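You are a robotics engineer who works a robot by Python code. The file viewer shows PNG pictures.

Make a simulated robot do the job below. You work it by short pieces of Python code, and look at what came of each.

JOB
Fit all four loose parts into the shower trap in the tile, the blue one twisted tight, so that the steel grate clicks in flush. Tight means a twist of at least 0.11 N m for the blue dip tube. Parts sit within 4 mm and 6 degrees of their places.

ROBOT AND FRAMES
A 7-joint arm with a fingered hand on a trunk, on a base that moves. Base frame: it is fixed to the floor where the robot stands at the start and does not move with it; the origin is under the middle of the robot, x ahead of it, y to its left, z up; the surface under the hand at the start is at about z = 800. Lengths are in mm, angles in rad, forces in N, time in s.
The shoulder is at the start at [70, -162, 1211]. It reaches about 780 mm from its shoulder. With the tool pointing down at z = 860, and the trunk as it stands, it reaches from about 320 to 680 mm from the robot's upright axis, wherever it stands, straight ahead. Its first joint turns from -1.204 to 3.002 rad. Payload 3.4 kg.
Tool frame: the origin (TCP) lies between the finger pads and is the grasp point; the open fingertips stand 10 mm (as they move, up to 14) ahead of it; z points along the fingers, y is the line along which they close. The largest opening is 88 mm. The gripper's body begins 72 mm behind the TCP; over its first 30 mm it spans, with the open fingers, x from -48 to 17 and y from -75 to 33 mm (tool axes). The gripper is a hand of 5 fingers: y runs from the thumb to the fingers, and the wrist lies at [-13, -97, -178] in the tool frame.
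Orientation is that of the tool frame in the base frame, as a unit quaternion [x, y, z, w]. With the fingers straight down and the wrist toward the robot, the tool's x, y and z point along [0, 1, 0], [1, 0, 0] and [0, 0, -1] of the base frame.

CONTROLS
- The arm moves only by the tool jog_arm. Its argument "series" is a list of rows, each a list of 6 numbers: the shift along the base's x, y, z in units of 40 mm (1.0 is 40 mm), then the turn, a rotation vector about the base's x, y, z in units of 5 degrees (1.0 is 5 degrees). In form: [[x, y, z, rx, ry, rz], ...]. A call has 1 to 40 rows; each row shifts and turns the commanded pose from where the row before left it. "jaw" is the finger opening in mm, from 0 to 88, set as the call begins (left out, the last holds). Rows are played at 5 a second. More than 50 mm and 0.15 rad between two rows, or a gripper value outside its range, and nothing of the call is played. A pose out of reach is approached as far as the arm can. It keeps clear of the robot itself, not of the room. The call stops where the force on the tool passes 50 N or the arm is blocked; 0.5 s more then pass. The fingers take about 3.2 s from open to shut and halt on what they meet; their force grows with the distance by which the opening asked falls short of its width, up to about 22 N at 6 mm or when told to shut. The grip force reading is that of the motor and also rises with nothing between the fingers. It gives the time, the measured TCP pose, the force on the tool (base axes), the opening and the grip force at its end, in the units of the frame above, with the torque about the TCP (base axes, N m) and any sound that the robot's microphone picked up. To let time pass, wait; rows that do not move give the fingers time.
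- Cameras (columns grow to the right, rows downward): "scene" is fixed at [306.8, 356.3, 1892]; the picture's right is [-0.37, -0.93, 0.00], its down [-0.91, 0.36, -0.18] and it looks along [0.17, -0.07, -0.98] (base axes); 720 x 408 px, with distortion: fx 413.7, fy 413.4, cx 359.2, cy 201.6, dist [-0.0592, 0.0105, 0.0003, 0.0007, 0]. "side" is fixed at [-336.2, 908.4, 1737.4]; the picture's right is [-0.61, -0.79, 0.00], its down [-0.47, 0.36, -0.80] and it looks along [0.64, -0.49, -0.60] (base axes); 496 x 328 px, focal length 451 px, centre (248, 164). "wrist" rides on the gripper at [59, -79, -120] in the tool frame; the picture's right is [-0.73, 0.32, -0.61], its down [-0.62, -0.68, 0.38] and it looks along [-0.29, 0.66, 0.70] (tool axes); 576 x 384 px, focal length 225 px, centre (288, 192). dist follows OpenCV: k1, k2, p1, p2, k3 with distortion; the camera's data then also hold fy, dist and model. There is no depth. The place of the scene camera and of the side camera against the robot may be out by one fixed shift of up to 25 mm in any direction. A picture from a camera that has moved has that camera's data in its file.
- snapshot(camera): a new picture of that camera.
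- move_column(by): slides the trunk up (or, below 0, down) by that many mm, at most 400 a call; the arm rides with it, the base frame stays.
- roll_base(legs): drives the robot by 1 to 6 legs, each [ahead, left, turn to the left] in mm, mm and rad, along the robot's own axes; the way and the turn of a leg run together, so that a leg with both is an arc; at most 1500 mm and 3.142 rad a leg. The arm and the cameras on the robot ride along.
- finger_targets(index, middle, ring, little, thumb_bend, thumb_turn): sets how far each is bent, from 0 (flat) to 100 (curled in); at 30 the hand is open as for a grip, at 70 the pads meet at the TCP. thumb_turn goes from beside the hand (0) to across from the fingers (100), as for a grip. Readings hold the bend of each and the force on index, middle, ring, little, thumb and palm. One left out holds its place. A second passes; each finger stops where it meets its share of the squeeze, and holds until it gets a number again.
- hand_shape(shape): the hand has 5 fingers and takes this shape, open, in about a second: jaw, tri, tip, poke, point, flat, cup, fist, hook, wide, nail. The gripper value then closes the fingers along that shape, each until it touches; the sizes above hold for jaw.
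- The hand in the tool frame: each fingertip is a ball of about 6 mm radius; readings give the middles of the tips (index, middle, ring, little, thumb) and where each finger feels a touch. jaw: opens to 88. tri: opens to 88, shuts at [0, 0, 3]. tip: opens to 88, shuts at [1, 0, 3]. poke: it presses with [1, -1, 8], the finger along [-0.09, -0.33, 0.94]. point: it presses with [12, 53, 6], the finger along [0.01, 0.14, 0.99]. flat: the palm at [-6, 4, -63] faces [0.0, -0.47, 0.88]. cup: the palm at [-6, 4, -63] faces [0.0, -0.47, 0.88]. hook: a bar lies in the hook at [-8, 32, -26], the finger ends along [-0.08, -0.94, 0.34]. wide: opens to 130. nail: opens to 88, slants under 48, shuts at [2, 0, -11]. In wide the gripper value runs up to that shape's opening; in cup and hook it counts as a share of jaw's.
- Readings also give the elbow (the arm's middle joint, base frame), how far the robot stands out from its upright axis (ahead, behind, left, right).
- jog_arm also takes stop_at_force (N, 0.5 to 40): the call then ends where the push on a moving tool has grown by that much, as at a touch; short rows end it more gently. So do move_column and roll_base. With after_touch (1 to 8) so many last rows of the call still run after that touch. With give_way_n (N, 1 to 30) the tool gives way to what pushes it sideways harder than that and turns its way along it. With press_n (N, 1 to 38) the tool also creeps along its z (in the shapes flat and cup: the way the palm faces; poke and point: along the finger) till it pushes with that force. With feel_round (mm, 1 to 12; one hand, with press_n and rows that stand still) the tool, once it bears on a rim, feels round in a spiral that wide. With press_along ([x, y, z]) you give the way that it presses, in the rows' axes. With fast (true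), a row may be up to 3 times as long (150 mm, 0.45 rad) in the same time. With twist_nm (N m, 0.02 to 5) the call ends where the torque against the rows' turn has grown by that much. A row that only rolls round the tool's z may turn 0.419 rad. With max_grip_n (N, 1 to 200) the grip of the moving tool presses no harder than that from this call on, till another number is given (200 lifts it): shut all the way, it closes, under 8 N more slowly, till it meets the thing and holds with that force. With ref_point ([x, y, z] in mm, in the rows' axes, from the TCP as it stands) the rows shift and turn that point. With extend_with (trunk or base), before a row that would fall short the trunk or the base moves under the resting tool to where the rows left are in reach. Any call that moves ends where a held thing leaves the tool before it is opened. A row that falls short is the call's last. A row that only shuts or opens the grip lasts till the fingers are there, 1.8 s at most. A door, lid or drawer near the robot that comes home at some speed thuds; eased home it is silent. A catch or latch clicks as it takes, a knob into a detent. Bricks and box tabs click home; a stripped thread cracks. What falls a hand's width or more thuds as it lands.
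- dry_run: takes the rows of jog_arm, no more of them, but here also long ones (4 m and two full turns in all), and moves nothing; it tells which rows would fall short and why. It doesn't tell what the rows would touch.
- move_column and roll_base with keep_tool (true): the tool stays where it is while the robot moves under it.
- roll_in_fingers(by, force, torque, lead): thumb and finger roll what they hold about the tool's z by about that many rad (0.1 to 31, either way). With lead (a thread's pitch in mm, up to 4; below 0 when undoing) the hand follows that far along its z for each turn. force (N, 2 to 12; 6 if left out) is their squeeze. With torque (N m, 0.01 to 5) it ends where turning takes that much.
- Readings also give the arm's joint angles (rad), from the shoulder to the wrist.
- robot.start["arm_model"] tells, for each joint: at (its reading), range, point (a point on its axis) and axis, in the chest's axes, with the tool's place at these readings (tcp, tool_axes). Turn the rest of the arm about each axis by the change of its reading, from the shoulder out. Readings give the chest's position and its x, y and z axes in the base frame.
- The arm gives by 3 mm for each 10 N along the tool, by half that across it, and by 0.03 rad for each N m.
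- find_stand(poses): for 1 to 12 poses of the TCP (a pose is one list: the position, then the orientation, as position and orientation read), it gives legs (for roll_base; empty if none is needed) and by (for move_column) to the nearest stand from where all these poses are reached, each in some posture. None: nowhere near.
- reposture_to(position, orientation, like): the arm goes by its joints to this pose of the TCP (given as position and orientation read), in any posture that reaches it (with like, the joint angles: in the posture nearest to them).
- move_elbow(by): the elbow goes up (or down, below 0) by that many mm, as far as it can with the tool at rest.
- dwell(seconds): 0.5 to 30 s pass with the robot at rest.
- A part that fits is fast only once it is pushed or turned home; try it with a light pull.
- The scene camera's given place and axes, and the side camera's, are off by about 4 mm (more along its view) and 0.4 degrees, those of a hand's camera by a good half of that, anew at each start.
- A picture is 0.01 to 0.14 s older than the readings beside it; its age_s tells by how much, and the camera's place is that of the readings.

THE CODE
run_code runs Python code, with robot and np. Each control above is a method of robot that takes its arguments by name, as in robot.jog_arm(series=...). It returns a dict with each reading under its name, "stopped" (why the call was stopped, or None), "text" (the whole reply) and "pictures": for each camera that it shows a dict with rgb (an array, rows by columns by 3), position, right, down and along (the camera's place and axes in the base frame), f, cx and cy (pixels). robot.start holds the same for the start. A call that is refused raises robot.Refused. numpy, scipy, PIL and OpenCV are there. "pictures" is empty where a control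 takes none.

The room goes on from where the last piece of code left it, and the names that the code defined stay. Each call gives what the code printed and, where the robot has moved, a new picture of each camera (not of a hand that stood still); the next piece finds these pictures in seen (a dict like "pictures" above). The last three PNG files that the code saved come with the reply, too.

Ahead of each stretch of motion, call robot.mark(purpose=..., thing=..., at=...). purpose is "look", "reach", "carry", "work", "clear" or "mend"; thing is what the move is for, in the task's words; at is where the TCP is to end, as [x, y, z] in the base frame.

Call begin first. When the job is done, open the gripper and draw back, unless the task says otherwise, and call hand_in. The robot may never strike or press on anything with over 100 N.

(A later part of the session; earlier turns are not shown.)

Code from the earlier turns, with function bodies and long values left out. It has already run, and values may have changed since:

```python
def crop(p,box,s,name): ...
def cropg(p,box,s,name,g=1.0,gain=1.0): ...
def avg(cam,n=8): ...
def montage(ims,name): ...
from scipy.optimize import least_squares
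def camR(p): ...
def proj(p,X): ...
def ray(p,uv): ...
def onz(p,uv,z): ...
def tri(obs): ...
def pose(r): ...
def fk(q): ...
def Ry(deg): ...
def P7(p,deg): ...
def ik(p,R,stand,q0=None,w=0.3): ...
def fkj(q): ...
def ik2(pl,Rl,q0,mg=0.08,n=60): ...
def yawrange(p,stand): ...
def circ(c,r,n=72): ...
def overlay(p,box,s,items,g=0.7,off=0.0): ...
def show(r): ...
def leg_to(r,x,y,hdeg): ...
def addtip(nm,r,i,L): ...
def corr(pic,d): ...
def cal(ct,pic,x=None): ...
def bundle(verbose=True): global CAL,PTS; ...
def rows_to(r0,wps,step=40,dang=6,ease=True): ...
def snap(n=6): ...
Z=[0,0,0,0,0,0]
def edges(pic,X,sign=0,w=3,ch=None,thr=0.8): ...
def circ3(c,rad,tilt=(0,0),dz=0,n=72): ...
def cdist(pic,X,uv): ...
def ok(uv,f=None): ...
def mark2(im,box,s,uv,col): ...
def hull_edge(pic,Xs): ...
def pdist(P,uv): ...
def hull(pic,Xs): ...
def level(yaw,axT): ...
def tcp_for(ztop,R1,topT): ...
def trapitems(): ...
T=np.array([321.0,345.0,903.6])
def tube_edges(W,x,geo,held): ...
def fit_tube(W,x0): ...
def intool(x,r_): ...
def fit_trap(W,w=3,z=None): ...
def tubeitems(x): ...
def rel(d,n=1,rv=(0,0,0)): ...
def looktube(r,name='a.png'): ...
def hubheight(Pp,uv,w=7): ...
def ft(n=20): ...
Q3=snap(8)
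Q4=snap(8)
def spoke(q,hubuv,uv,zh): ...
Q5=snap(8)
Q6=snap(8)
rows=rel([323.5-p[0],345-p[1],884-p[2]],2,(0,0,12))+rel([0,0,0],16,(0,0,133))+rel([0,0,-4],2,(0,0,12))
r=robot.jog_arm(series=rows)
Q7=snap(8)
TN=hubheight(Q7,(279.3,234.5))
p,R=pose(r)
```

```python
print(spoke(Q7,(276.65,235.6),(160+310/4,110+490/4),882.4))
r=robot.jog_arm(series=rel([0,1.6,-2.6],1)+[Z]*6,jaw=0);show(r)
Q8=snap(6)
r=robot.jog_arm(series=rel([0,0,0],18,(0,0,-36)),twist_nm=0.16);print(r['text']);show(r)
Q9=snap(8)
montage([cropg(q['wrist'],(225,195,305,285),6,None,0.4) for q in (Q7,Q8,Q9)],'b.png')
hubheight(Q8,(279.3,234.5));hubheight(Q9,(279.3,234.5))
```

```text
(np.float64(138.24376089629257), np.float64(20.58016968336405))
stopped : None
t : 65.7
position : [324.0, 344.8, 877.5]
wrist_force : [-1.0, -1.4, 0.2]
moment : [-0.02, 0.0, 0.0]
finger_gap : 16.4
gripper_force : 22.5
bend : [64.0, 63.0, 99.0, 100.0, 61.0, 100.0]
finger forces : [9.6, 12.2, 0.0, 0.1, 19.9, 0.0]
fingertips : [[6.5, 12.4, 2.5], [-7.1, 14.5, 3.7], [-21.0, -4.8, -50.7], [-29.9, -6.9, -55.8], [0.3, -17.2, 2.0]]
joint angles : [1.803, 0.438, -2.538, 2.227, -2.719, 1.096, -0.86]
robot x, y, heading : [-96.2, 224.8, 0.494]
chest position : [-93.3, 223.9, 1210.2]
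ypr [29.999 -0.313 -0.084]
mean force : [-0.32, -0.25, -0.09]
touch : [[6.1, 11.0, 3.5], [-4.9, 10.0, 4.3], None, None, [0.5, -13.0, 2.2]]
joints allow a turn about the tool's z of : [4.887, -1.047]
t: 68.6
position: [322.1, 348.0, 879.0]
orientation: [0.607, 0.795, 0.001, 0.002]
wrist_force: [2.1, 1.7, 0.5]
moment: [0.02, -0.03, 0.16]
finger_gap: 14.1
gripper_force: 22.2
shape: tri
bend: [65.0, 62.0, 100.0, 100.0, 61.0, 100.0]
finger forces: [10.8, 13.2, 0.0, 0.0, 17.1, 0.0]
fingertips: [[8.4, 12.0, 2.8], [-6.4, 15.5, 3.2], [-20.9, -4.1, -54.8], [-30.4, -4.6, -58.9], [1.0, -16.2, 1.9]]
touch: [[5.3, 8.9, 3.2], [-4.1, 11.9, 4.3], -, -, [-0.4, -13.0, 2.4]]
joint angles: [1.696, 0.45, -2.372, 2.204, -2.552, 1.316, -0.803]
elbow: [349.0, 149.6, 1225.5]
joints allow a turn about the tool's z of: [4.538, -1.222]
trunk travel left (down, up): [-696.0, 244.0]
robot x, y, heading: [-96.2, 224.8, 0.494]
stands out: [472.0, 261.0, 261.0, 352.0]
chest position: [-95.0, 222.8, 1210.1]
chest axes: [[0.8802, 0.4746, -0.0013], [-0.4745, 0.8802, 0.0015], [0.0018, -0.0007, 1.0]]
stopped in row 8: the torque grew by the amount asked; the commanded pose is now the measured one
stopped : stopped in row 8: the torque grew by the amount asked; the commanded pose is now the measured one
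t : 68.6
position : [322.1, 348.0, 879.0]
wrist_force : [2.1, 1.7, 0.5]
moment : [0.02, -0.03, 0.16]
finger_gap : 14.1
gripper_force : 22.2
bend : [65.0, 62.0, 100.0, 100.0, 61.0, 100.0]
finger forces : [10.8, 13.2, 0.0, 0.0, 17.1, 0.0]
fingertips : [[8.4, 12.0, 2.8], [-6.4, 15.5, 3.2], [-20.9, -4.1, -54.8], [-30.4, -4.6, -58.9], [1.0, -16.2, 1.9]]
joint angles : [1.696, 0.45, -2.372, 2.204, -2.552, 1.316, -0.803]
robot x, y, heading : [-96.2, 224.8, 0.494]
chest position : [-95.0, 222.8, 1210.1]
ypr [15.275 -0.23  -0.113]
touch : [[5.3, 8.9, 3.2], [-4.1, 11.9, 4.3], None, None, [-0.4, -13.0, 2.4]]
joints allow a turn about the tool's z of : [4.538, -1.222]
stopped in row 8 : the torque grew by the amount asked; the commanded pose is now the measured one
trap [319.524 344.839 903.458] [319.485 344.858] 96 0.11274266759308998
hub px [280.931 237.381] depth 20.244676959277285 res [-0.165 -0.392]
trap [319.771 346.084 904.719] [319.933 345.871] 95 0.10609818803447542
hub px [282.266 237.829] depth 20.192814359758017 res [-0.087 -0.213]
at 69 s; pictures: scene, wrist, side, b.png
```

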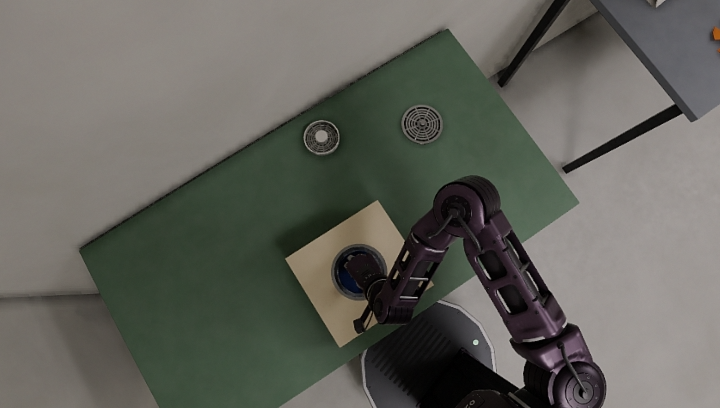

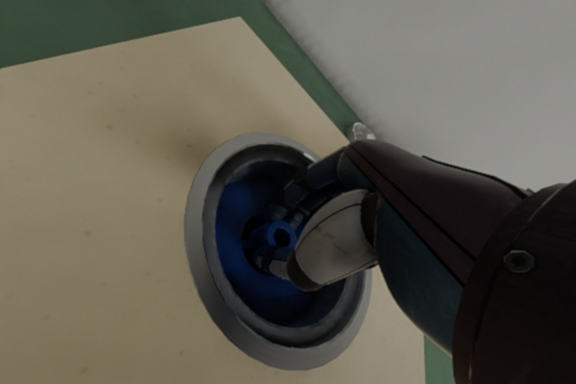

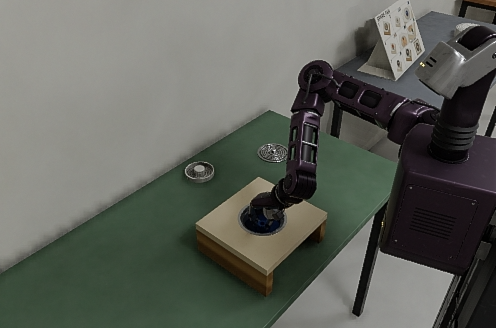

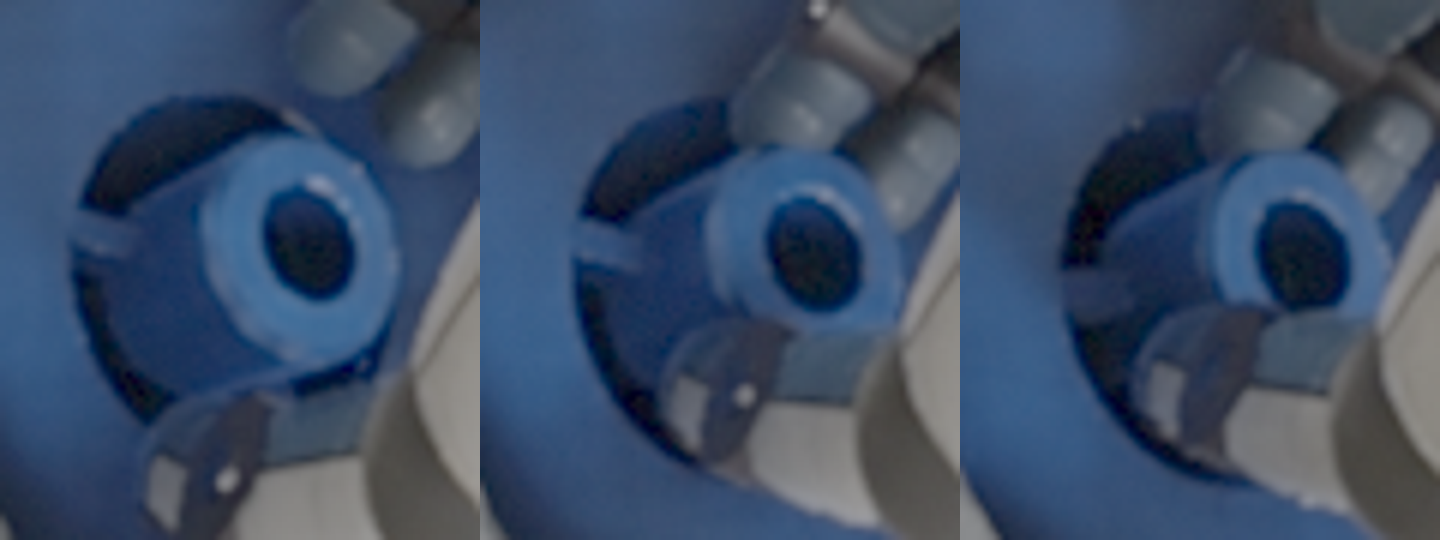

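```python
print(spoke(Q9,(282.27,237.8),(225+103/6,195+293/6),884.5))
for stand in [(20,150,26,1211),(30,130,25,1211)]:
    print('stand',stand)
    for nm,p_ in [('trap',T-[0,0,15]),('trapH',T+[0,0,50]),('sieve',PTS['sieve knob']-[0,0,5]),('grate',PTS['grate']+[0,0,6])]:
        print('  ',nm,*yawrange(p_,stand))
robot.mark(purpose='clear',thing='blue dip tube',at=[335,340,955])
r=robot.jog_arm(series=rel([0,0,1.5],1)+[Z]*3,jaw=36);show(r)
p,R=pose(r)
r=robot.jog_arm(series=rows_to(r,[(p+[0,0,12],R,12),(p+[0,0,45],Ry(20),18),([335,340,955],Ry(28),18)]));show(r)
U=snap(8);rU=r
cropg(U['wrist'],(110,140,330,360),5,'a.png',0.55)
```

```text
(np.float64(140.37208980131533), np.float64(20.481012403500745))
stand (20, 150, 26, 1211)
   trap [356.  43.] [[-100, -90], [-30, 120]]
   trapH [356.  43.] [[-100, -100], [-50, 110]]
   sieve [ 676. -151.] [[-10, 30]]
   grate [ 503. -368.] [[-100, 30]]
stand (30, 130, 25, 1211)
   trap [355.  72.] [[0, 120]]
   trapH [355.  72.] [[-10, 120]]
   sieve [ 678. -117.] [[-10, 40]]
   grate [ 509. -336.] [[-90, 40]]
stopped : None
t : 70.0
position : [323.5, 346.3, 880.5]
wrist_force : [1.1, 0.7, -0.2]
moment : [0.01, 0.01, -0.05]
finger_gap : 36.4
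gripper_force : 0.1
bend : [54.0, 53.0, 96.0, 97.0, 54.0, 100.0]
finger forces : [0.0, 0.0, 0.0, 0.1, 0.1, 0.1]
fingertips : [[6.6, 24.4, 2.6], [-7.1, 23.2, 2.5], [-21.1, -5.2, -48.1], [-30.0, -6.6, -53.8], [0.1, -25.1, 3.2]]
joint angles : [1.698, 0.452, -2.37, 2.206, -2.546, 1.316, -0.803]
robot x, y, heading : [-96.2, 224.8, 0.494]
chest position : [-94.2, 222.6, 1209.6]
ypr [15.114 -0.321 -0.043]
mean force : [0.11, 0.41, 0.19]
joints allow a turn about the tool's z of : [4.538, -1.222]
stopped : None
t : 72.0
position : [333.0, 339.8, 953.4]
wrist_force : [-0.6, -0.1, 0.3]
moment : [0.02, 0.0, -0.03]
finger_gap : 36.5
gripper_force : 0.1
bend : [54.0, 54.0, 95.0, 96.0, 54.0, 100.0]
finger forces : [0.0, 0.0, 0.0, 0.0, 0.1, 0.0]
fingertips : [[6.6, 24.4, 2.6], [-7.1, 23.2, 2.5], [-20.6, -5.9, -46.1], [-31.3, -6.4, -52.3], [0.1, -25.1, 3.2]]
joint angles : [1.927, 0.635, -2.34, 2.337, -2.468, 1.154, -1.134]
robot x, y, heading : [-96.2, 224.8, 0.494]
chest position : [-94.1, 222.3, 1209.4]
ypr [28.249 -0.197  0.118]
joints allow a turn about the tool's z of : [4.887, -0.873]
at 72 s; pictures: scene, wrist, side, a.png
```

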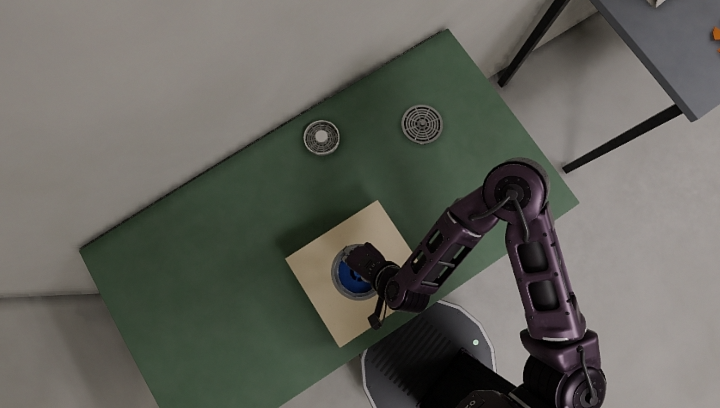

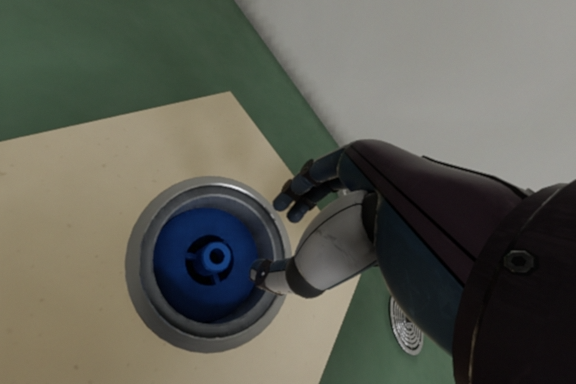

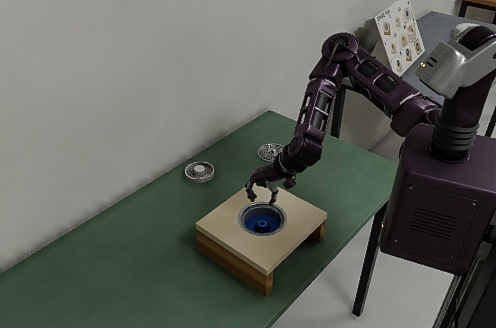

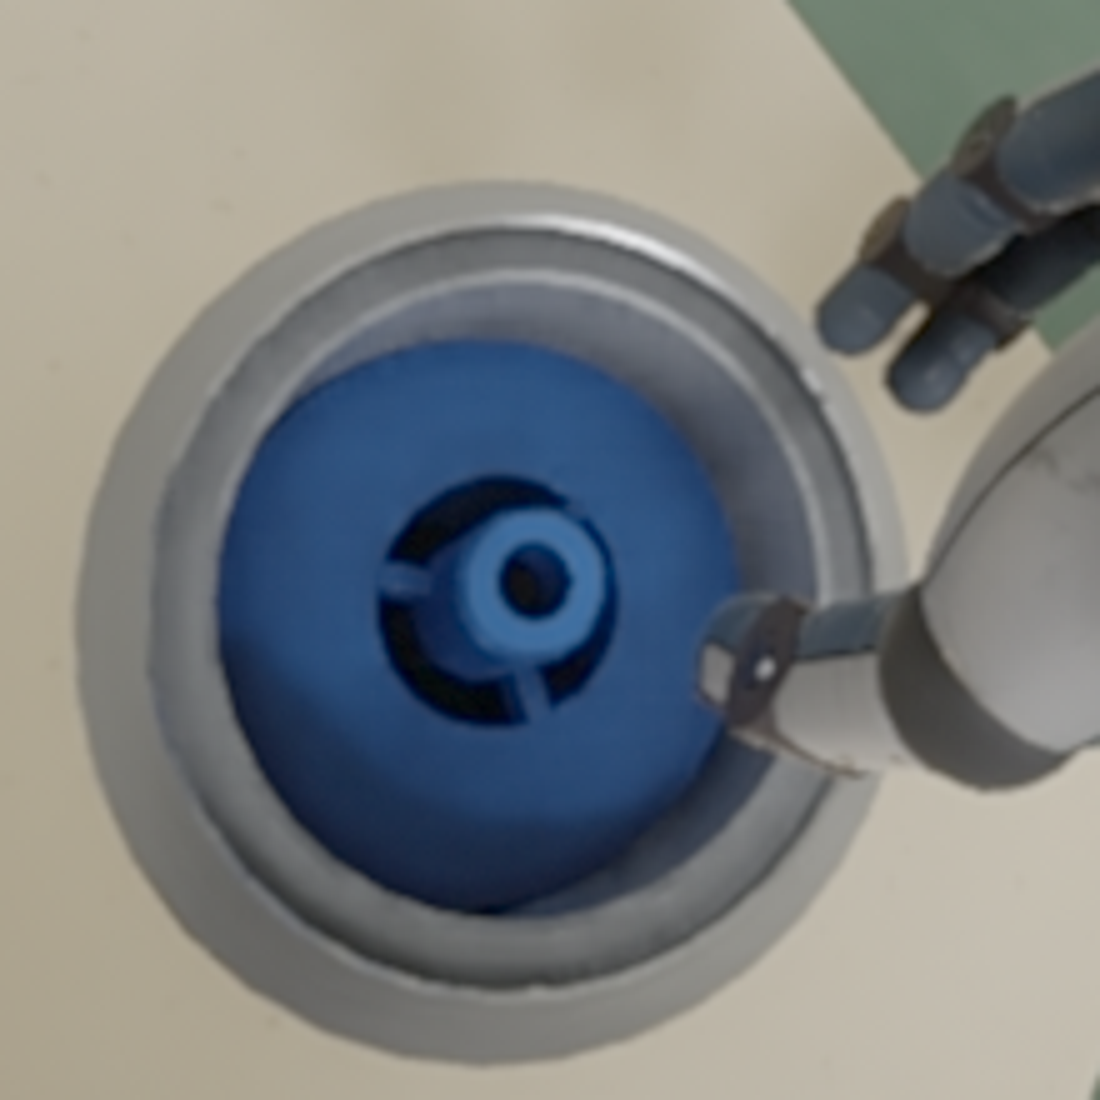

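```python
print(spoke(U,(110+535/5,140+581/5),(110+382/5,140+576/5),883.5))
sv=PTS['sieve knob'].copy()
robot.mark(purpose='reach',thing='hair sieve',at=[float(sv[0]),float(sv[1]),820])
r=robot.roll_base(legs=[leg_to(r,25,145,26)]);show(r)
V=snap(8);rV=r
W=cal('wrist',V['wrist'])
items=[(circ(sv,16.5,24),'red'),(circ(sv-[0,0,8],47),'yellow')]
print(proj(W,sv))
overlay(W,(220,120,340,240),8,items,0.6).save('a.png')
montage([overlay(cal('scene',V['scene']),(294,110,349,165),12,items,0.7),overlay(cal('side',V['side']),(172,145,227,200),12,items,0.7)],'b.png')
for y1 in (15,25):
  for y2 in (30,45,60):
    rows=rows_to(r,[(sv+[-60,-10,90],Ry(y1)),(sv+[0,0,25],Ry(y1)),(sv+[0,0,-8],Ry(y1)),(sv+[-20,0,100],Ry(y1)),(T+[0,0,50],Ry(y2)),(T+[0,0,-20],Ry(y2))],step=45,dang=8)
    print(y1,y2,len(rows),robot.dry_run(series=rows)['text'].split('\n')[0][:200])
```

```text
(np.float64(139.97680393313982), np.float64(20.73323822077047))
stopped : None
t : 74.0
position : [455.0, 240.5, 952.5]
wrist_force : [0.1, -0.4, -0.1]
moment : [0.02, 0.02, 0.01]
finger_gap : 36.5
gripper_force : 0.0
bend : [54.0, 54.0, 95.0, 96.0, 54.0, 100.0]
finger forces : [0.1, 0.1, 0.0, 0.1, 0.0, 0.1]
fingertips : [[6.6, 24.4, 2.6], [-7.1, 23.2, 2.5], [-20.6, -5.9, -46.1], [-31.3, -6.4, -52.3], [0.1, -25.1, 3.2]]
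joint angles : [1.927, 0.637, -2.34, 2.335, -2.468, 1.15, -1.136]
robot x, y, heading : [21.7, 142.1, 0.452]
chest position : [22.5, 143.0, 1209.2]
ypr [25.734 -0.097  0.061]
[[301.755 157.927]]
15 30 21 every row is in reach
15 45 21 every row is in reach
15 60 21 every row is in reach
25 30 21 every row is in reach
25 45 21 every row is in reach
25 60 21 every row is in reach
at 74 s; pictures: scene, wrist, side, a.png, b.png
```

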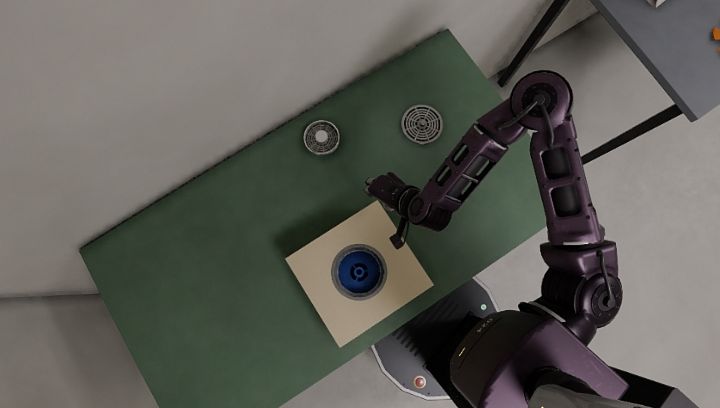

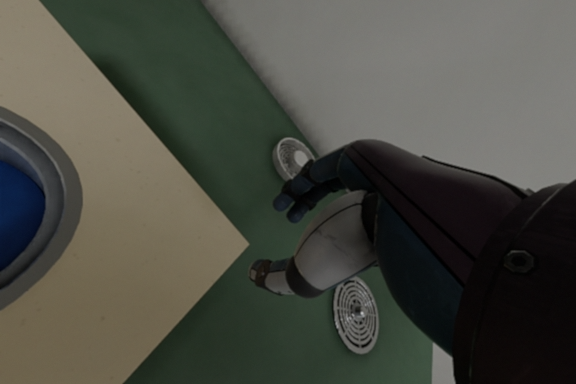

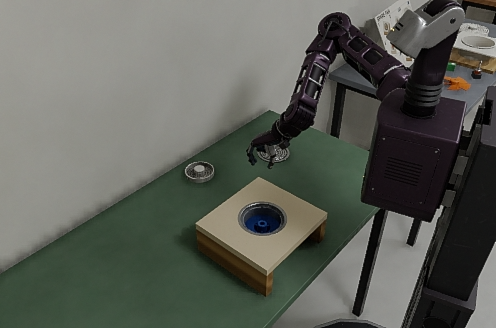

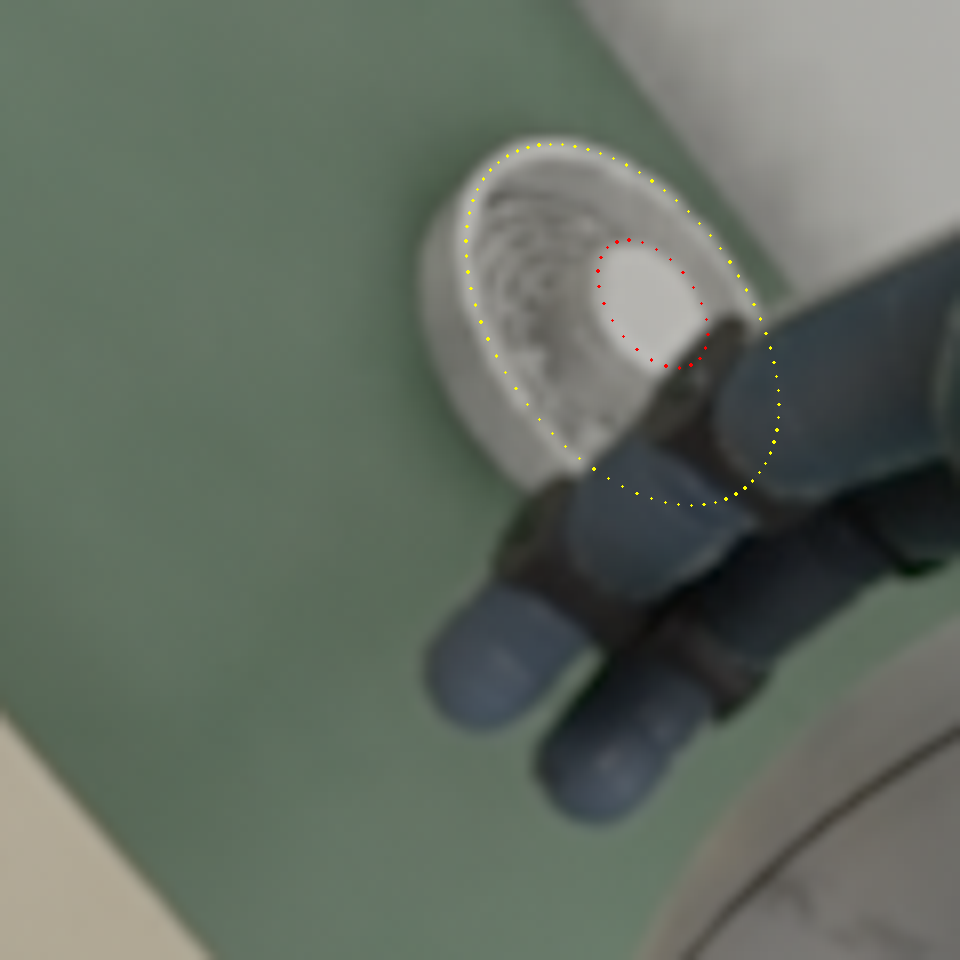

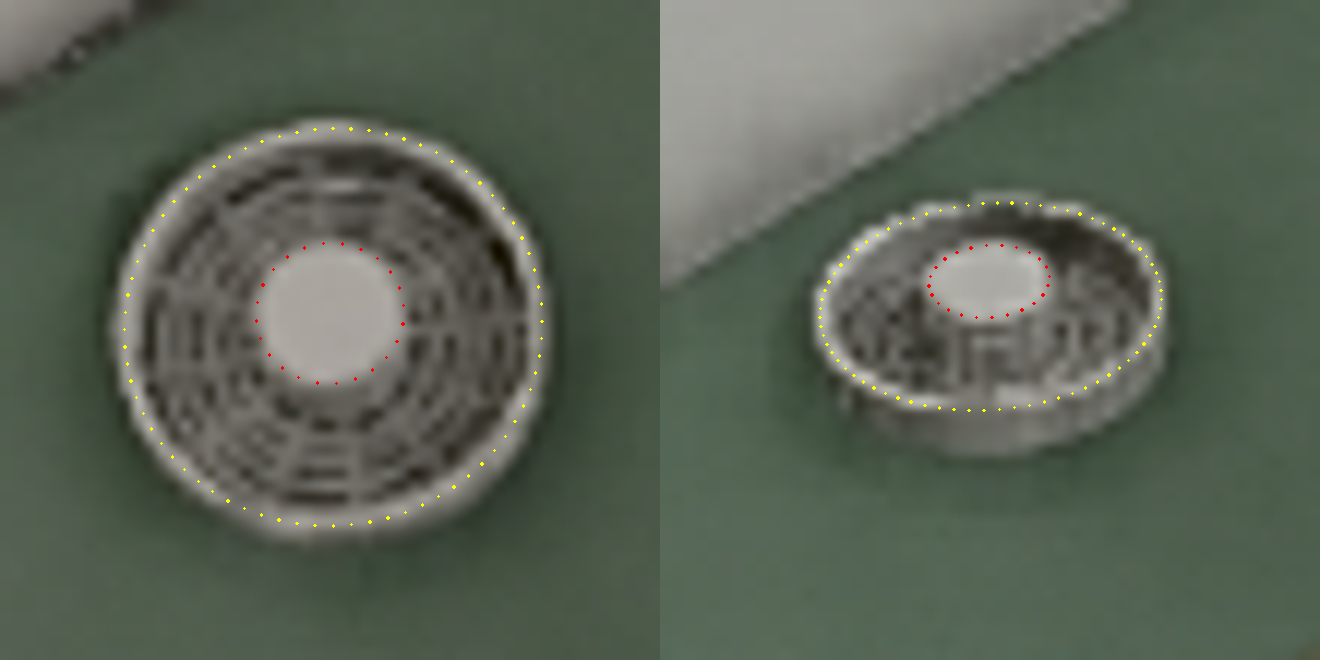

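```python
r=robot.jog_arm(series=rows_to(r,[(sv+[-70,-20,95],Ry(22),36),(sv+[-12,-4,42],Ry(22),28),(sv+[0,0,18],Ry(22),14)]),jaw=54);show(r)
X1=snap(8);rX1=r
W=cal('wrist',X1['wrist']);p,R=pose(r);tp=p+R.apply(r['fingertips'])
items=[(circ(sv,16.5,36),'red'),(circ(sv-[0,0,8],48.5),'yellow'),(circ(sv-[0,0,25],48.5),'cyan'),(tp,'red')]
overlay(W,(175,160,335,330),6,items,0.7).save('a.png')
```

```text
stopped : None
t : 77.2
position : [694.9, 310.5, 844.5]
wrist_force : [-0.2, 0.4, -0.1]
moment : [0.01, 0.04, -0.01]
finger_gap : 53.8
gripper_force : 0.0
bend : [46.0, 46.0, 95.0, 96.0, 46.0, 99.0]
finger forces : [0.0, 0.1, 0.0, 0.1, 0.1, 0.0]
fingertips : [[6.8, 33.7, 2.4], [-7.1, 32.6, 3.1], [-20.6, -5.9, -46.1], [-31.3, -6.4, -52.3], [0.4, -33.2, 2.2]]
joint angles : [1.421, 0.318, -2.119, 0.857, -1.925, 0.56, -2.098]
robot x, y, heading : [21.8, 142.0, 0.452]
chest position : [23.7, 143.7, 1209.5]
ypr [22.175 -0.159 -0.031]
joints allow a turn about the tool's z of : [0.698, -0.175]
at 77 s; pictures: scene, wrist, side, a.png
```

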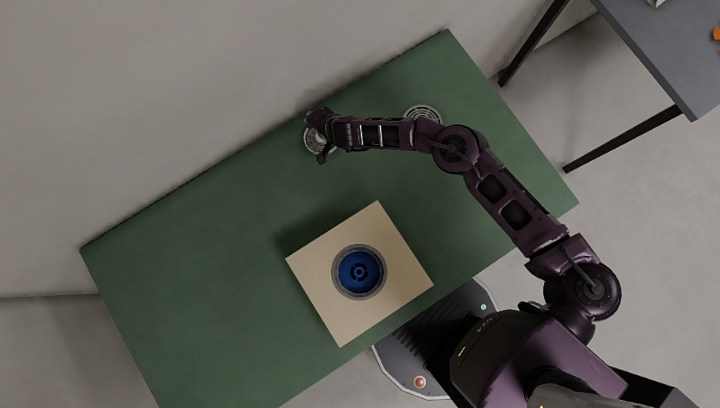

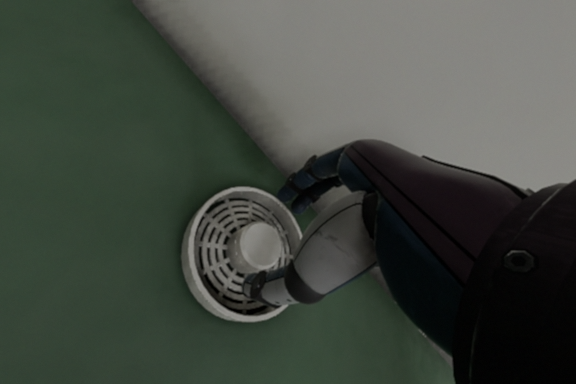

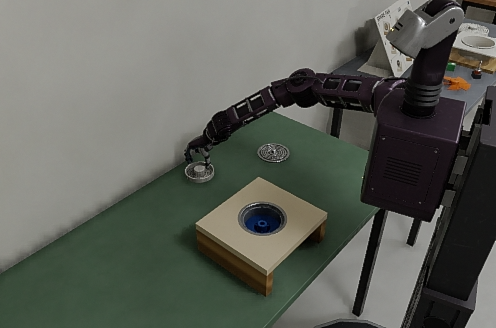

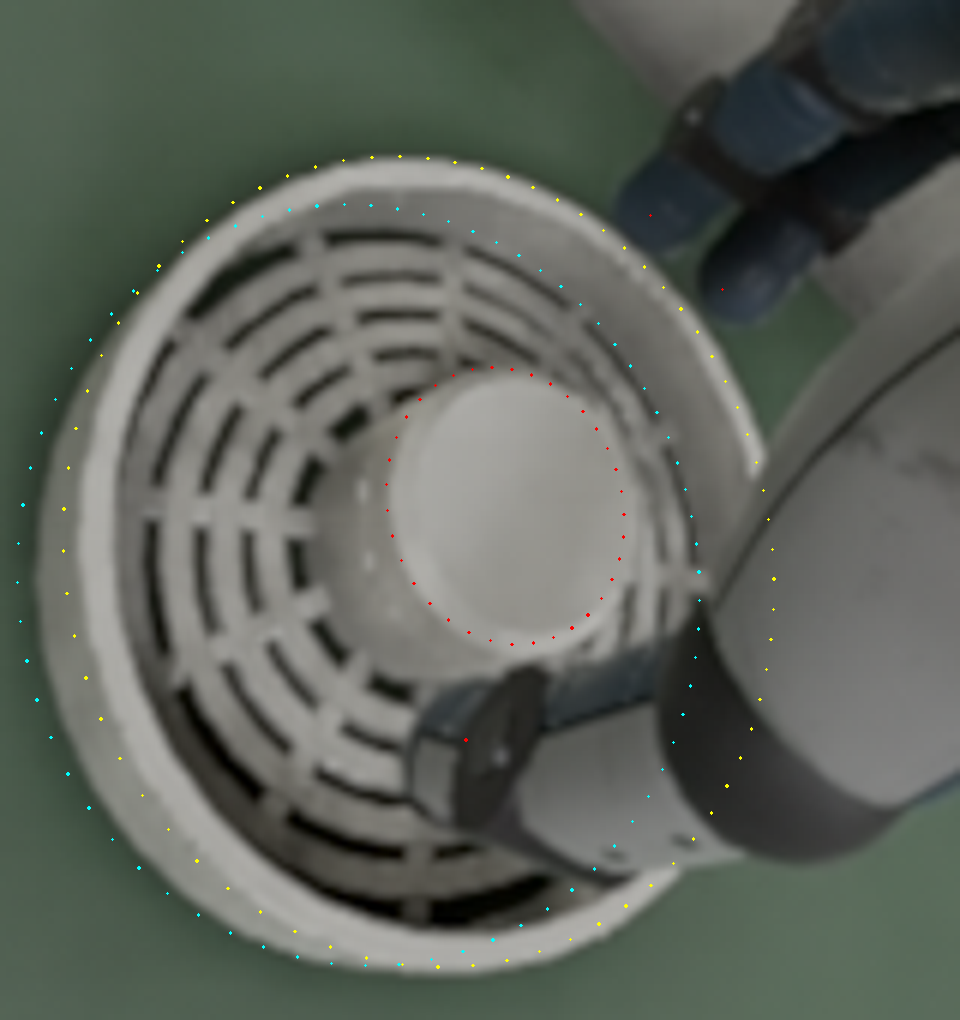

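```python
k0=onz(W,(175+514/6,160+512/6),826.3);kt=R.inv().apply(k0-p);print(k0,kt)
d=R.apply(kt-np.array([0.3,-2.0,-6.0]));print(d)
r=robot.jog_arm(series=rel([d[0],d[1],-10],2)+rel([0,0,d[2]+10],3),stop_at_force=3);show(r)
X2=snap(8);rX2=r
W=cal('wrist',X2['wrist']);p,R=pose(r)
k1=p+R.apply([0.3,-2,-6])
items=[(circ(k1,16.5,36),'red'),(circ(k1-[0,0,8],48),'yellow'),(circ(k1-[0,0,25],47),'cyan')]
overlay(W,(185,150,345,330),6,items,0.7).save('a.png')
```

```text
[692.923 309.22  826.3  ] [-0.429 -2.364 18.194]
[  0.005  -0.799 -24.194]
stopped : None
t : 78.6
position : [693.5, 310.7, 820.9]
wrist_force : [0.3, 0.9, -0.3]
moment : [-0.02, -0.02, 0.01]
finger_gap : 53.8
gripper_force : 0.2
bend : [46.0, 46.0, 95.0, 96.0, 46.0, 99.0]
finger forces : [0.1, 0.0, 0.0, 0.1, 0.0, 0.0]
fingertips : [[6.8, 33.7, 2.4], [-7.1, 32.6, 3.1], [-20.6, -5.9, -46.1], [-31.3, -6.4, -52.3], [0.4, -33.2, 2.2]]
joint angles : [1.361, 0.283, -2.117, 0.777, -1.922, 0.524, -2.114]
robot x, y, heading : [21.8, 142.0, 0.452]
chest position : [23.7, 143.8, 1209.5]
ypr [22.175 -0.159 -0.031]
joints allow a turn about the tool's z of : [0.698, -0.175]
at 79 s; pictures: scene, wrist, side, a.png
```

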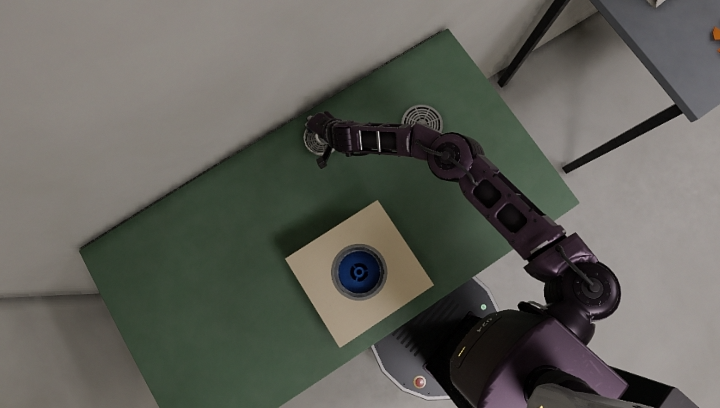

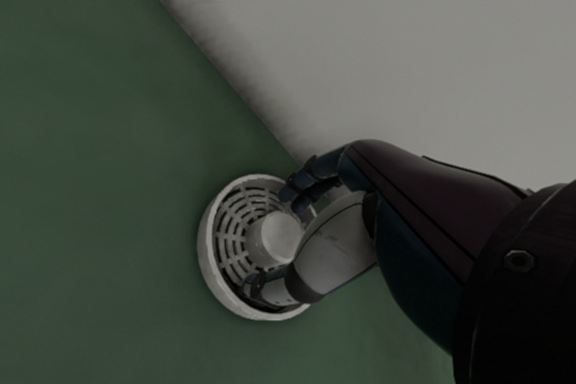

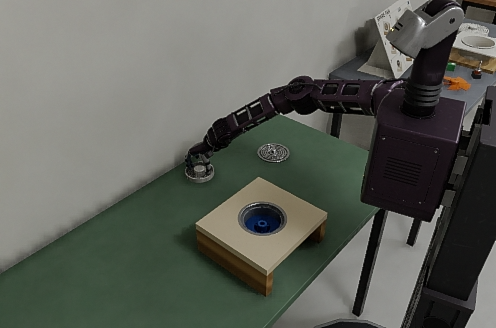

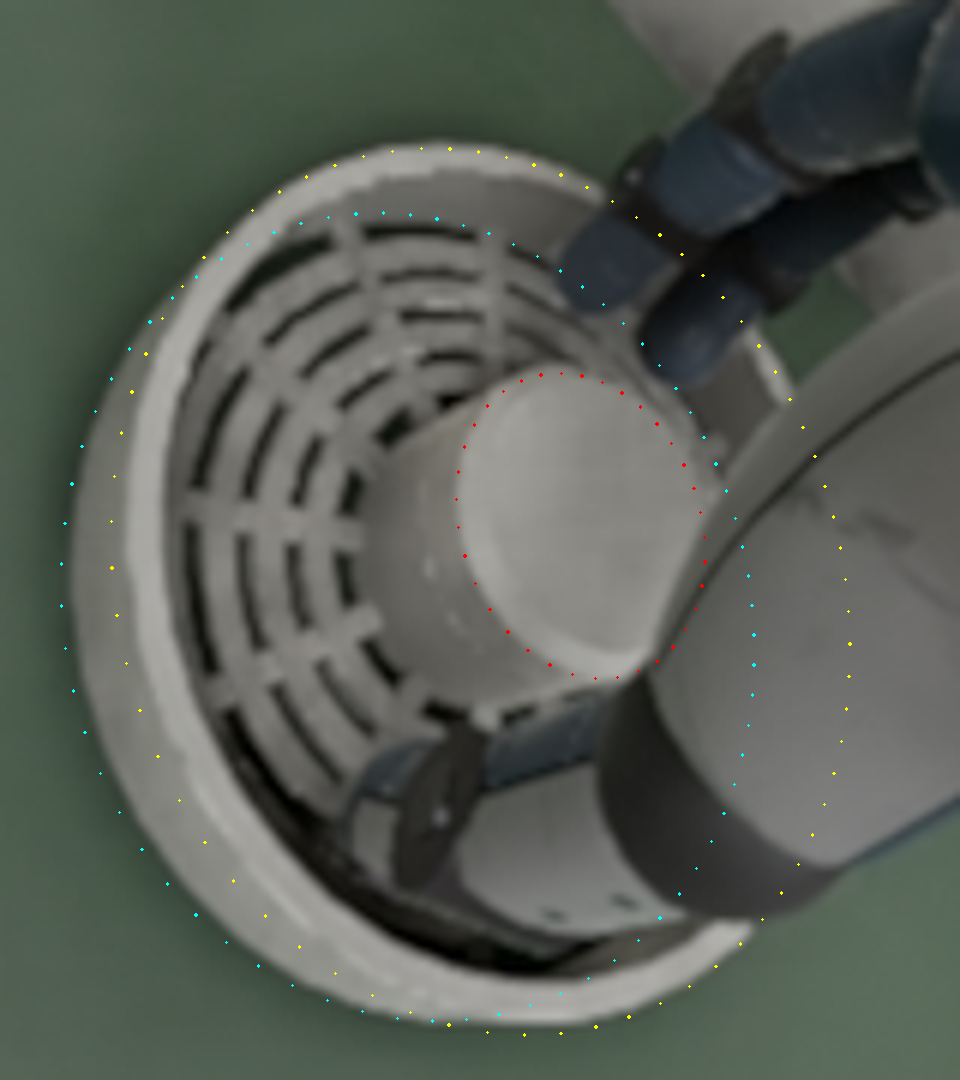

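```python
r=robot.jog_arm(series=[Z],jaw=0,max_grip_n=12);show(r)
X3=snap(6);rX3=r
ff=r['finger forces']
if min(ff[0],ff[1],ff[4])>1 and r['finger_gap']>20:
    robot.mark(purpose='carry',thing='hair sieve',at=[323,346,888])
    p,R=pose(r)
    rows=rows_to(r,[(p+[0,0,20],Ry(22),10),(p+[-25,2,75],Ry(24),22),(p+[-110,10,125],Ry(30),33),(T+[40,-2,46],Ry(43),35),(T+[2,2,40],Ry(45),14)])
    print(robot.dry_run(series=rows)['text'].split('\n')[0])
    r=robot.jog_arm(series=rows);show(r)
    X4=snap(8);rX4=r
    W=cal('wrist',X4['wrist']);p,R=pose(r)
    k1=p+R.apply([0.3,-2,-6]);TN=fit_trap(W,5)
    items=[(circ(k1,16.5,36),'red'),(circ(k1-[0,0,6.5],48),'yellow'),(circ(k1-[0,0,23.5],47),'cyan'),(circ(TN,65),'red')]
    overlay(W,(150,150,345,365),5,items,0.7).save('a.png')
```

```text
stopped : None
t : 80.8
position : [693.5, 310.7, 820.9]
wrist_force : [-0.1, -0.2, 0.0]
moment : [0.0, -0.02, 0.04]
finger_gap : 27.3
gripper_force : 12.0
bend : [59.0, 58.0, 99.0, 100.0, 57.0, 100.0]
finger forces : [5.1, 5.9, 0.0, 0.0, 11.1, 0.0]
fingertips : [[7.8, 17.8, 3.5], [-7.6, 20.3, 3.0], [-21.1, -6.1, -51.2], [-30.0, -6.7, -54.9], [0.7, -20.8, 2.3]]
joint angles : [1.361, 0.283, -2.117, 0.778, -1.923, 0.524, -2.112]
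robot x, y, heading : [21.8, 142.0, 0.452]
chest position : [23.7, 143.8, 1209.5]
ypr [22.175 -0.159 -0.031]
mean force : [0.07, 0.07, 0.07]
touch : [[5.5, 13.1, 3.0], [-7.1, 15.9, 3.0], None, None, [1.7, -17.2, 2.3]]
joints allow a turn about the tool's z of : [0.698, -0.175]
every row is in reach
stopped : None
t : 85.0
position : [325.1, 347.1, 944.9]
wrist_force : [0.7, -0.3, 0.7]
moment : [0.0, 0.0, -0.04]
finger_gap : 26.6
gripper_force : 11.9
bend : [60.0, 58.0, 100.0, 100.0, 59.0, 100.0]
finger forces : [6.0, 5.9, 0.0, 0.0, 11.6, 0.0]
fingertips : [[7.7, 17.1, 2.7], [-7.0, 20.7, 3.1], [-20.9, -4.1, -55.8], [-31.3, -5.2, -58.0], [-0.9, -21.7, 1.4]]
joint angles : [1.784, 0.173, -2.143, 2.342, -2.449, 1.306, -1.044]
robot x, y, heading : [21.8, 142.0, 0.452]
chest position : [25.5, 143.6, 1209.4]
ypr [44.822  0.044  0.106]
touch : [[5.6, 14.0, 2.7], [-7.2, 16.4, 2.8], None, None, [-1.2, -16.8, 1.6]]
joints allow a turn about the tool's z of : [6.283, -1.571]
trap [321.221 344.232 904.628] [321.306 344.216] 85 0.12988916313639462
at 85 s; pictures: scene, wrist, side, a.png
```

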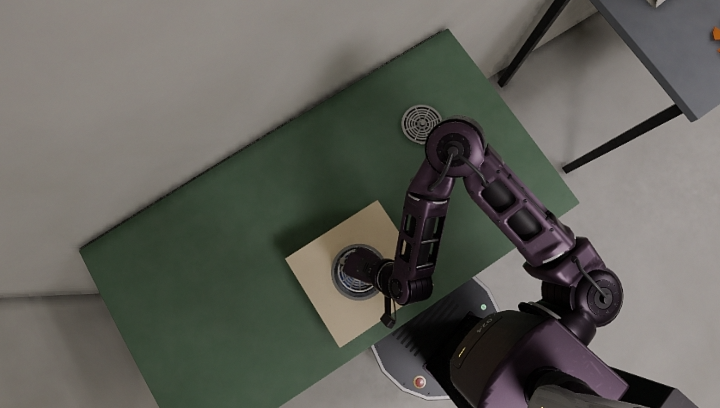

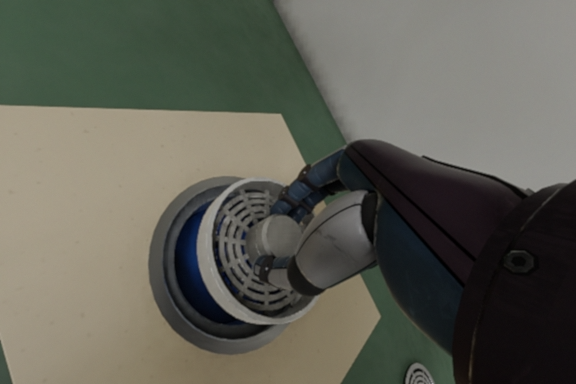

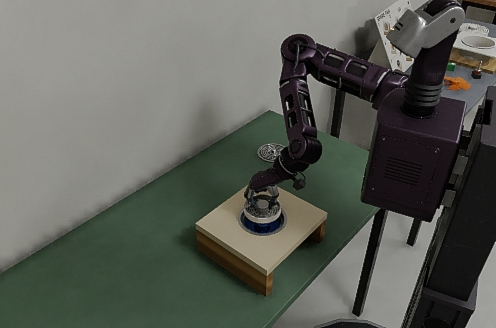

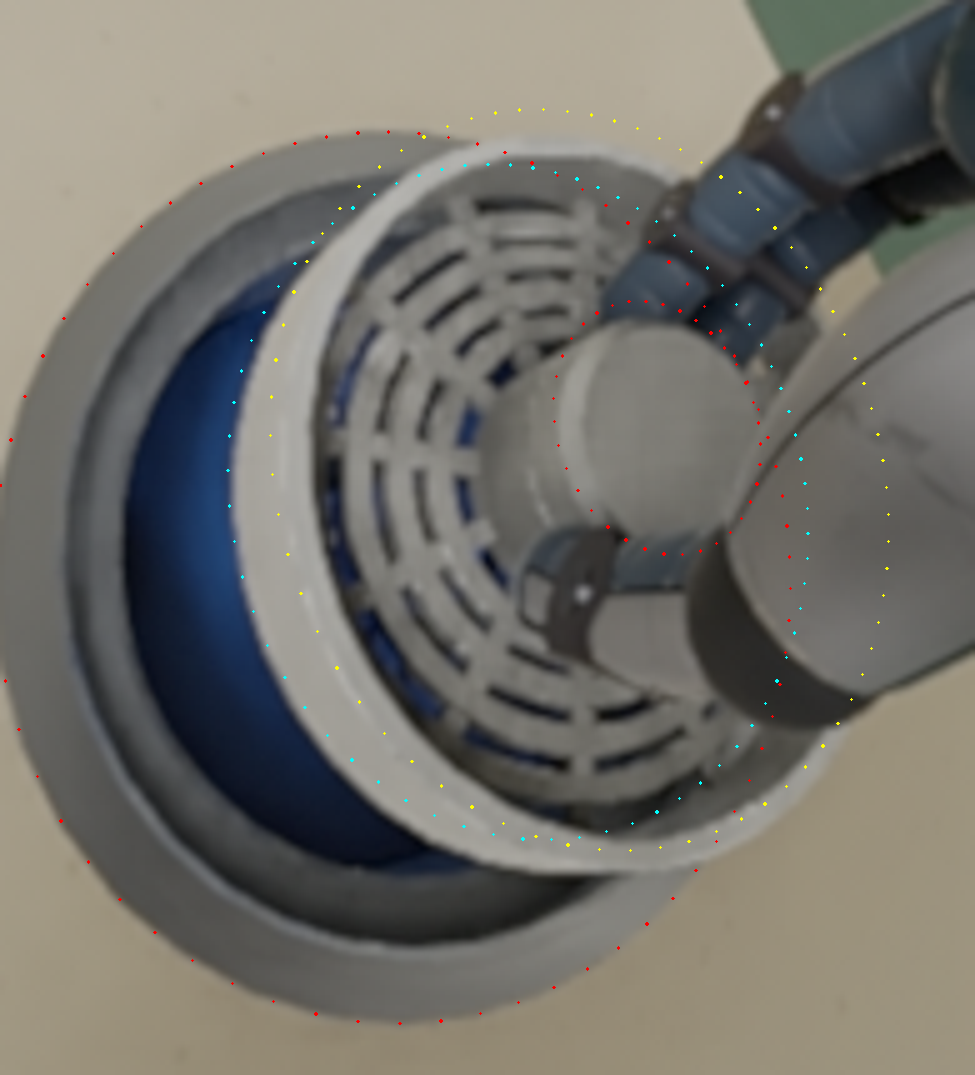

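```python
W1=cal('wrist',X1['wrist']);W2=cal('wrist',X2['wrist']);W4=cal('wrist',X4['wrist'])
sil1=np.array([(38,560),(45,480),(70,400),(110,335),(180,250),(260,192),(340,162),(410,155),(500,170),(580,205),(45,640),(75,735),(130,825),(200,900),(290,950),(370,970),(450,976),(540,962),(620,925),(700,320),(745,410)])/6+[175,160]
in1=np.array([(114,540),(120,450),(150,355),(200,278),(270,220),(340,192),(420,187),(500,202),(570,236),(126,640),(160,735),(220,825),(300,895),(380,927),(450,932),(540,915),(610,880)])/6+[175,160]
sil2=np.array([(72,570),(78,480),(105,390),(150,325),(230,225),(310,172),(380,146),(440,141),(520,153),(590,180),(78,660),(110,770),(170,870),(250,952),(340,1003),(430,1020),(540,1026),(640,1003),(720,955)])/6+[185,150]
in2=np.array([(163,520),(170,430),(200,335),(250,258),(320,200),(390,174),(460,170),(540,186),(170,630),(205,740),(270,845),(350,920),(440,966),(530,982),(620,966),(700,925)])/6+[185,150]
sil4=np.array([(233,470),(240,400),(265,320),(310,245),(370,185),(450,146),(540,137),(620,150),(243,570),(280,680),(340,770),(420,838),(510,870),(600,875),(680,866),(760,828),(820,765)])/5+[150,150]
in4=np.array([(312,440),(320,360),(350,275),(400,210),(460,170),(530,154),(600,160),(660,180),(318,530),(345,630),(400,722),(470,790),(550,830),(630,840),(710,823),(780,775)])/5+[150,150]
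kn=[(175+514/6,160+512/6),(185+586/6,150+517/6),(150+668/5,150+432/5)]
def sres(W,x,g,sil,inn,k):
    h1,ri,ro,h2,rb=g
    return np.r_[pdist(hull(W,[circ3(x[:3],ro,x[3:],h1,120),circ3(x[:3],rb,x[3:],h2,120)]),sil),cdist(W,circ3(x[:3],ri,x[3:],h1,120),inn),.7*(proj(W,x[:3])[0]-k)]
def f(y):
    g=np.r_[y[11:13],47.5,y[13:15]]
    return np.r_[sres(W1,np.r_[y[0:3],0,0],g,sil1,in1,kn[0]),sres(W2,np.r_[y[3:6],0,0],g,sil2,in2,kn[1]),sres(W4,y[6:11],g,sil4,in4,kn[2])]
s=least_squares(f,np.r_[k0,k0,k1,0,0,-7,43,-24,47],loss='soft_l1',f_scale=.5);y=s.x;print(y,np.std(s.fun))
gS=np.r_[y[11:13],47.5,y[13:15]];x=y[6:11];topT,axT=intool(x,r);print(topT,axT,np.degrees(x[3:]))
def sitems(x):return [(circ3(x[:3],gS[1],x[3:],gS[0]),'yellow'),(circ3(x[:3],gS[2],x[3:],gS[0]),'yellow'),(circ3(x[:3],gS[4],x[3:],gS[3]),'cyan'),(circ3(x[:3],15,x[3:],0,30),'red')]
montage([overlay(W4,(180,160,330,340),5,sitems(x),0.7),overlay(cal('side',X4['side']),(230,180,295,245),11,sitems(x)+[(circ(TN,65),'red')],0.7)],'a.png')
```

```text
[691.869 310.116 829.446 690.984 310.974 827.602 322.283 343.057 951.589   0.004   0.044  -7.031  43.805 -19.218  47.321] 0.5789330681722329
[-0.87  -4.853 -6.687] [ 0.032 -0.027  0.999] [0.253 2.532]
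at 85 s; pictures: a.png
```

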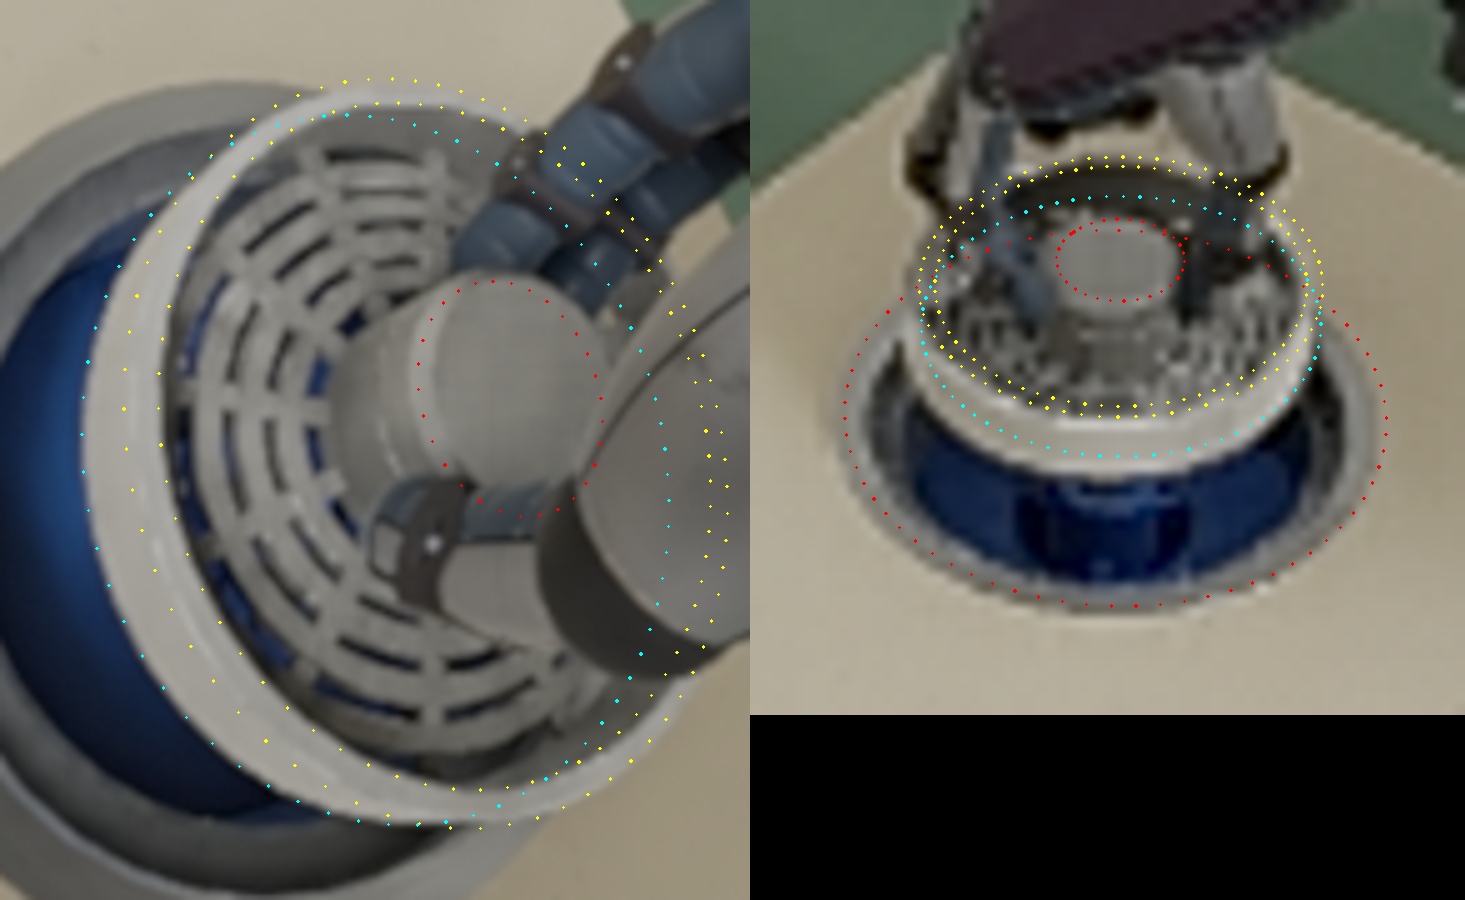

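```python
p,R=pose(r)
botT=np.array([-1.6,-3.9,-5.2])+24*axT
R1=level(45,axT)
tgt=np.array([TN[0],TN[1],904])-R1.apply(botT);print(tgt,tgt-p)
r=robot.jog_arm(series=rows_to(r,[(tgt,R1,8)]))
r=robot.jog_arm(series=rel([0,0,-42],9),stop_at_force=3);show(r)
X5=snap(8);rX5=r
W=cal('wrist',X5['wrist']);p,R=pose(r);TN=fit_trap(W,7)
print('bottom',p+R.apply(botT))
xx=np.r_[TN[0],TN[1],TN[2]-35+25,0,0]
overlay(W,(160,120,390,375),4,sitems(xx)+[(circ(TN,65),'red')],0.6).save('a.png')
cropg(X5['side'],(225,170,300,245),11,'b.png',0.6)
```

```text
[323.067 348.103 922.86 ] [ -2.033   1.003 -22.04 ]
stopped : stopped in row 9: the force on the tool changed by as much as was asked; the commanded pose now lies on the row's line, as far along as the tool got
t : 88.6
position : [321.6, 350.1, 886.5]
wrist_force : [-0.2, -0.4, 0.9]
moment : [-0.01, 0.01, 0.02]
finger_gap : 29.5
gripper_force : 11.0
bend : [60.0, 58.0, 100.0, 100.0, 56.0, 100.0]
finger forces : [5.3, 5.2, 0.0, 0.1, 9.9, 0.0]
fingertips : [[6.9, 17.3, 2.8], [-6.8, 20.5, 3.4], [-20.9, -4.1, -55.8], [-31.3, -5.2, -58.0], [-0.2, -21.3, 2.0]]
joint angles : [1.625, 0.103, -2.251, 2.246, -2.618, 1.356, -0.997]
robot x, y, heading : [21.8, 142.0, 0.452]
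chest position : [25.4, 143.8, 1209.3]
ypr [44.99  -1.213 -1.73 ]
touch : [[4.8, 14.2, 3.2], [-6.7, 16.3, 1.3], None, None, [-0.2, -17.0, 1.3]]
joints allow a turn about the tool's z of : [6.283, -1.396]
stopped in row 9 : the force on the tool changed by as much as was asked; the commanded pose now lies on the row's line, as far along as the tool got
trap [320.378 343.73  903.216] [320.238 343.823] 95 0.1461924949261195
bottom [319.639 346.177 867.663]
at 89 s; pictures: scene, wrist, side, a.png, b.png
```

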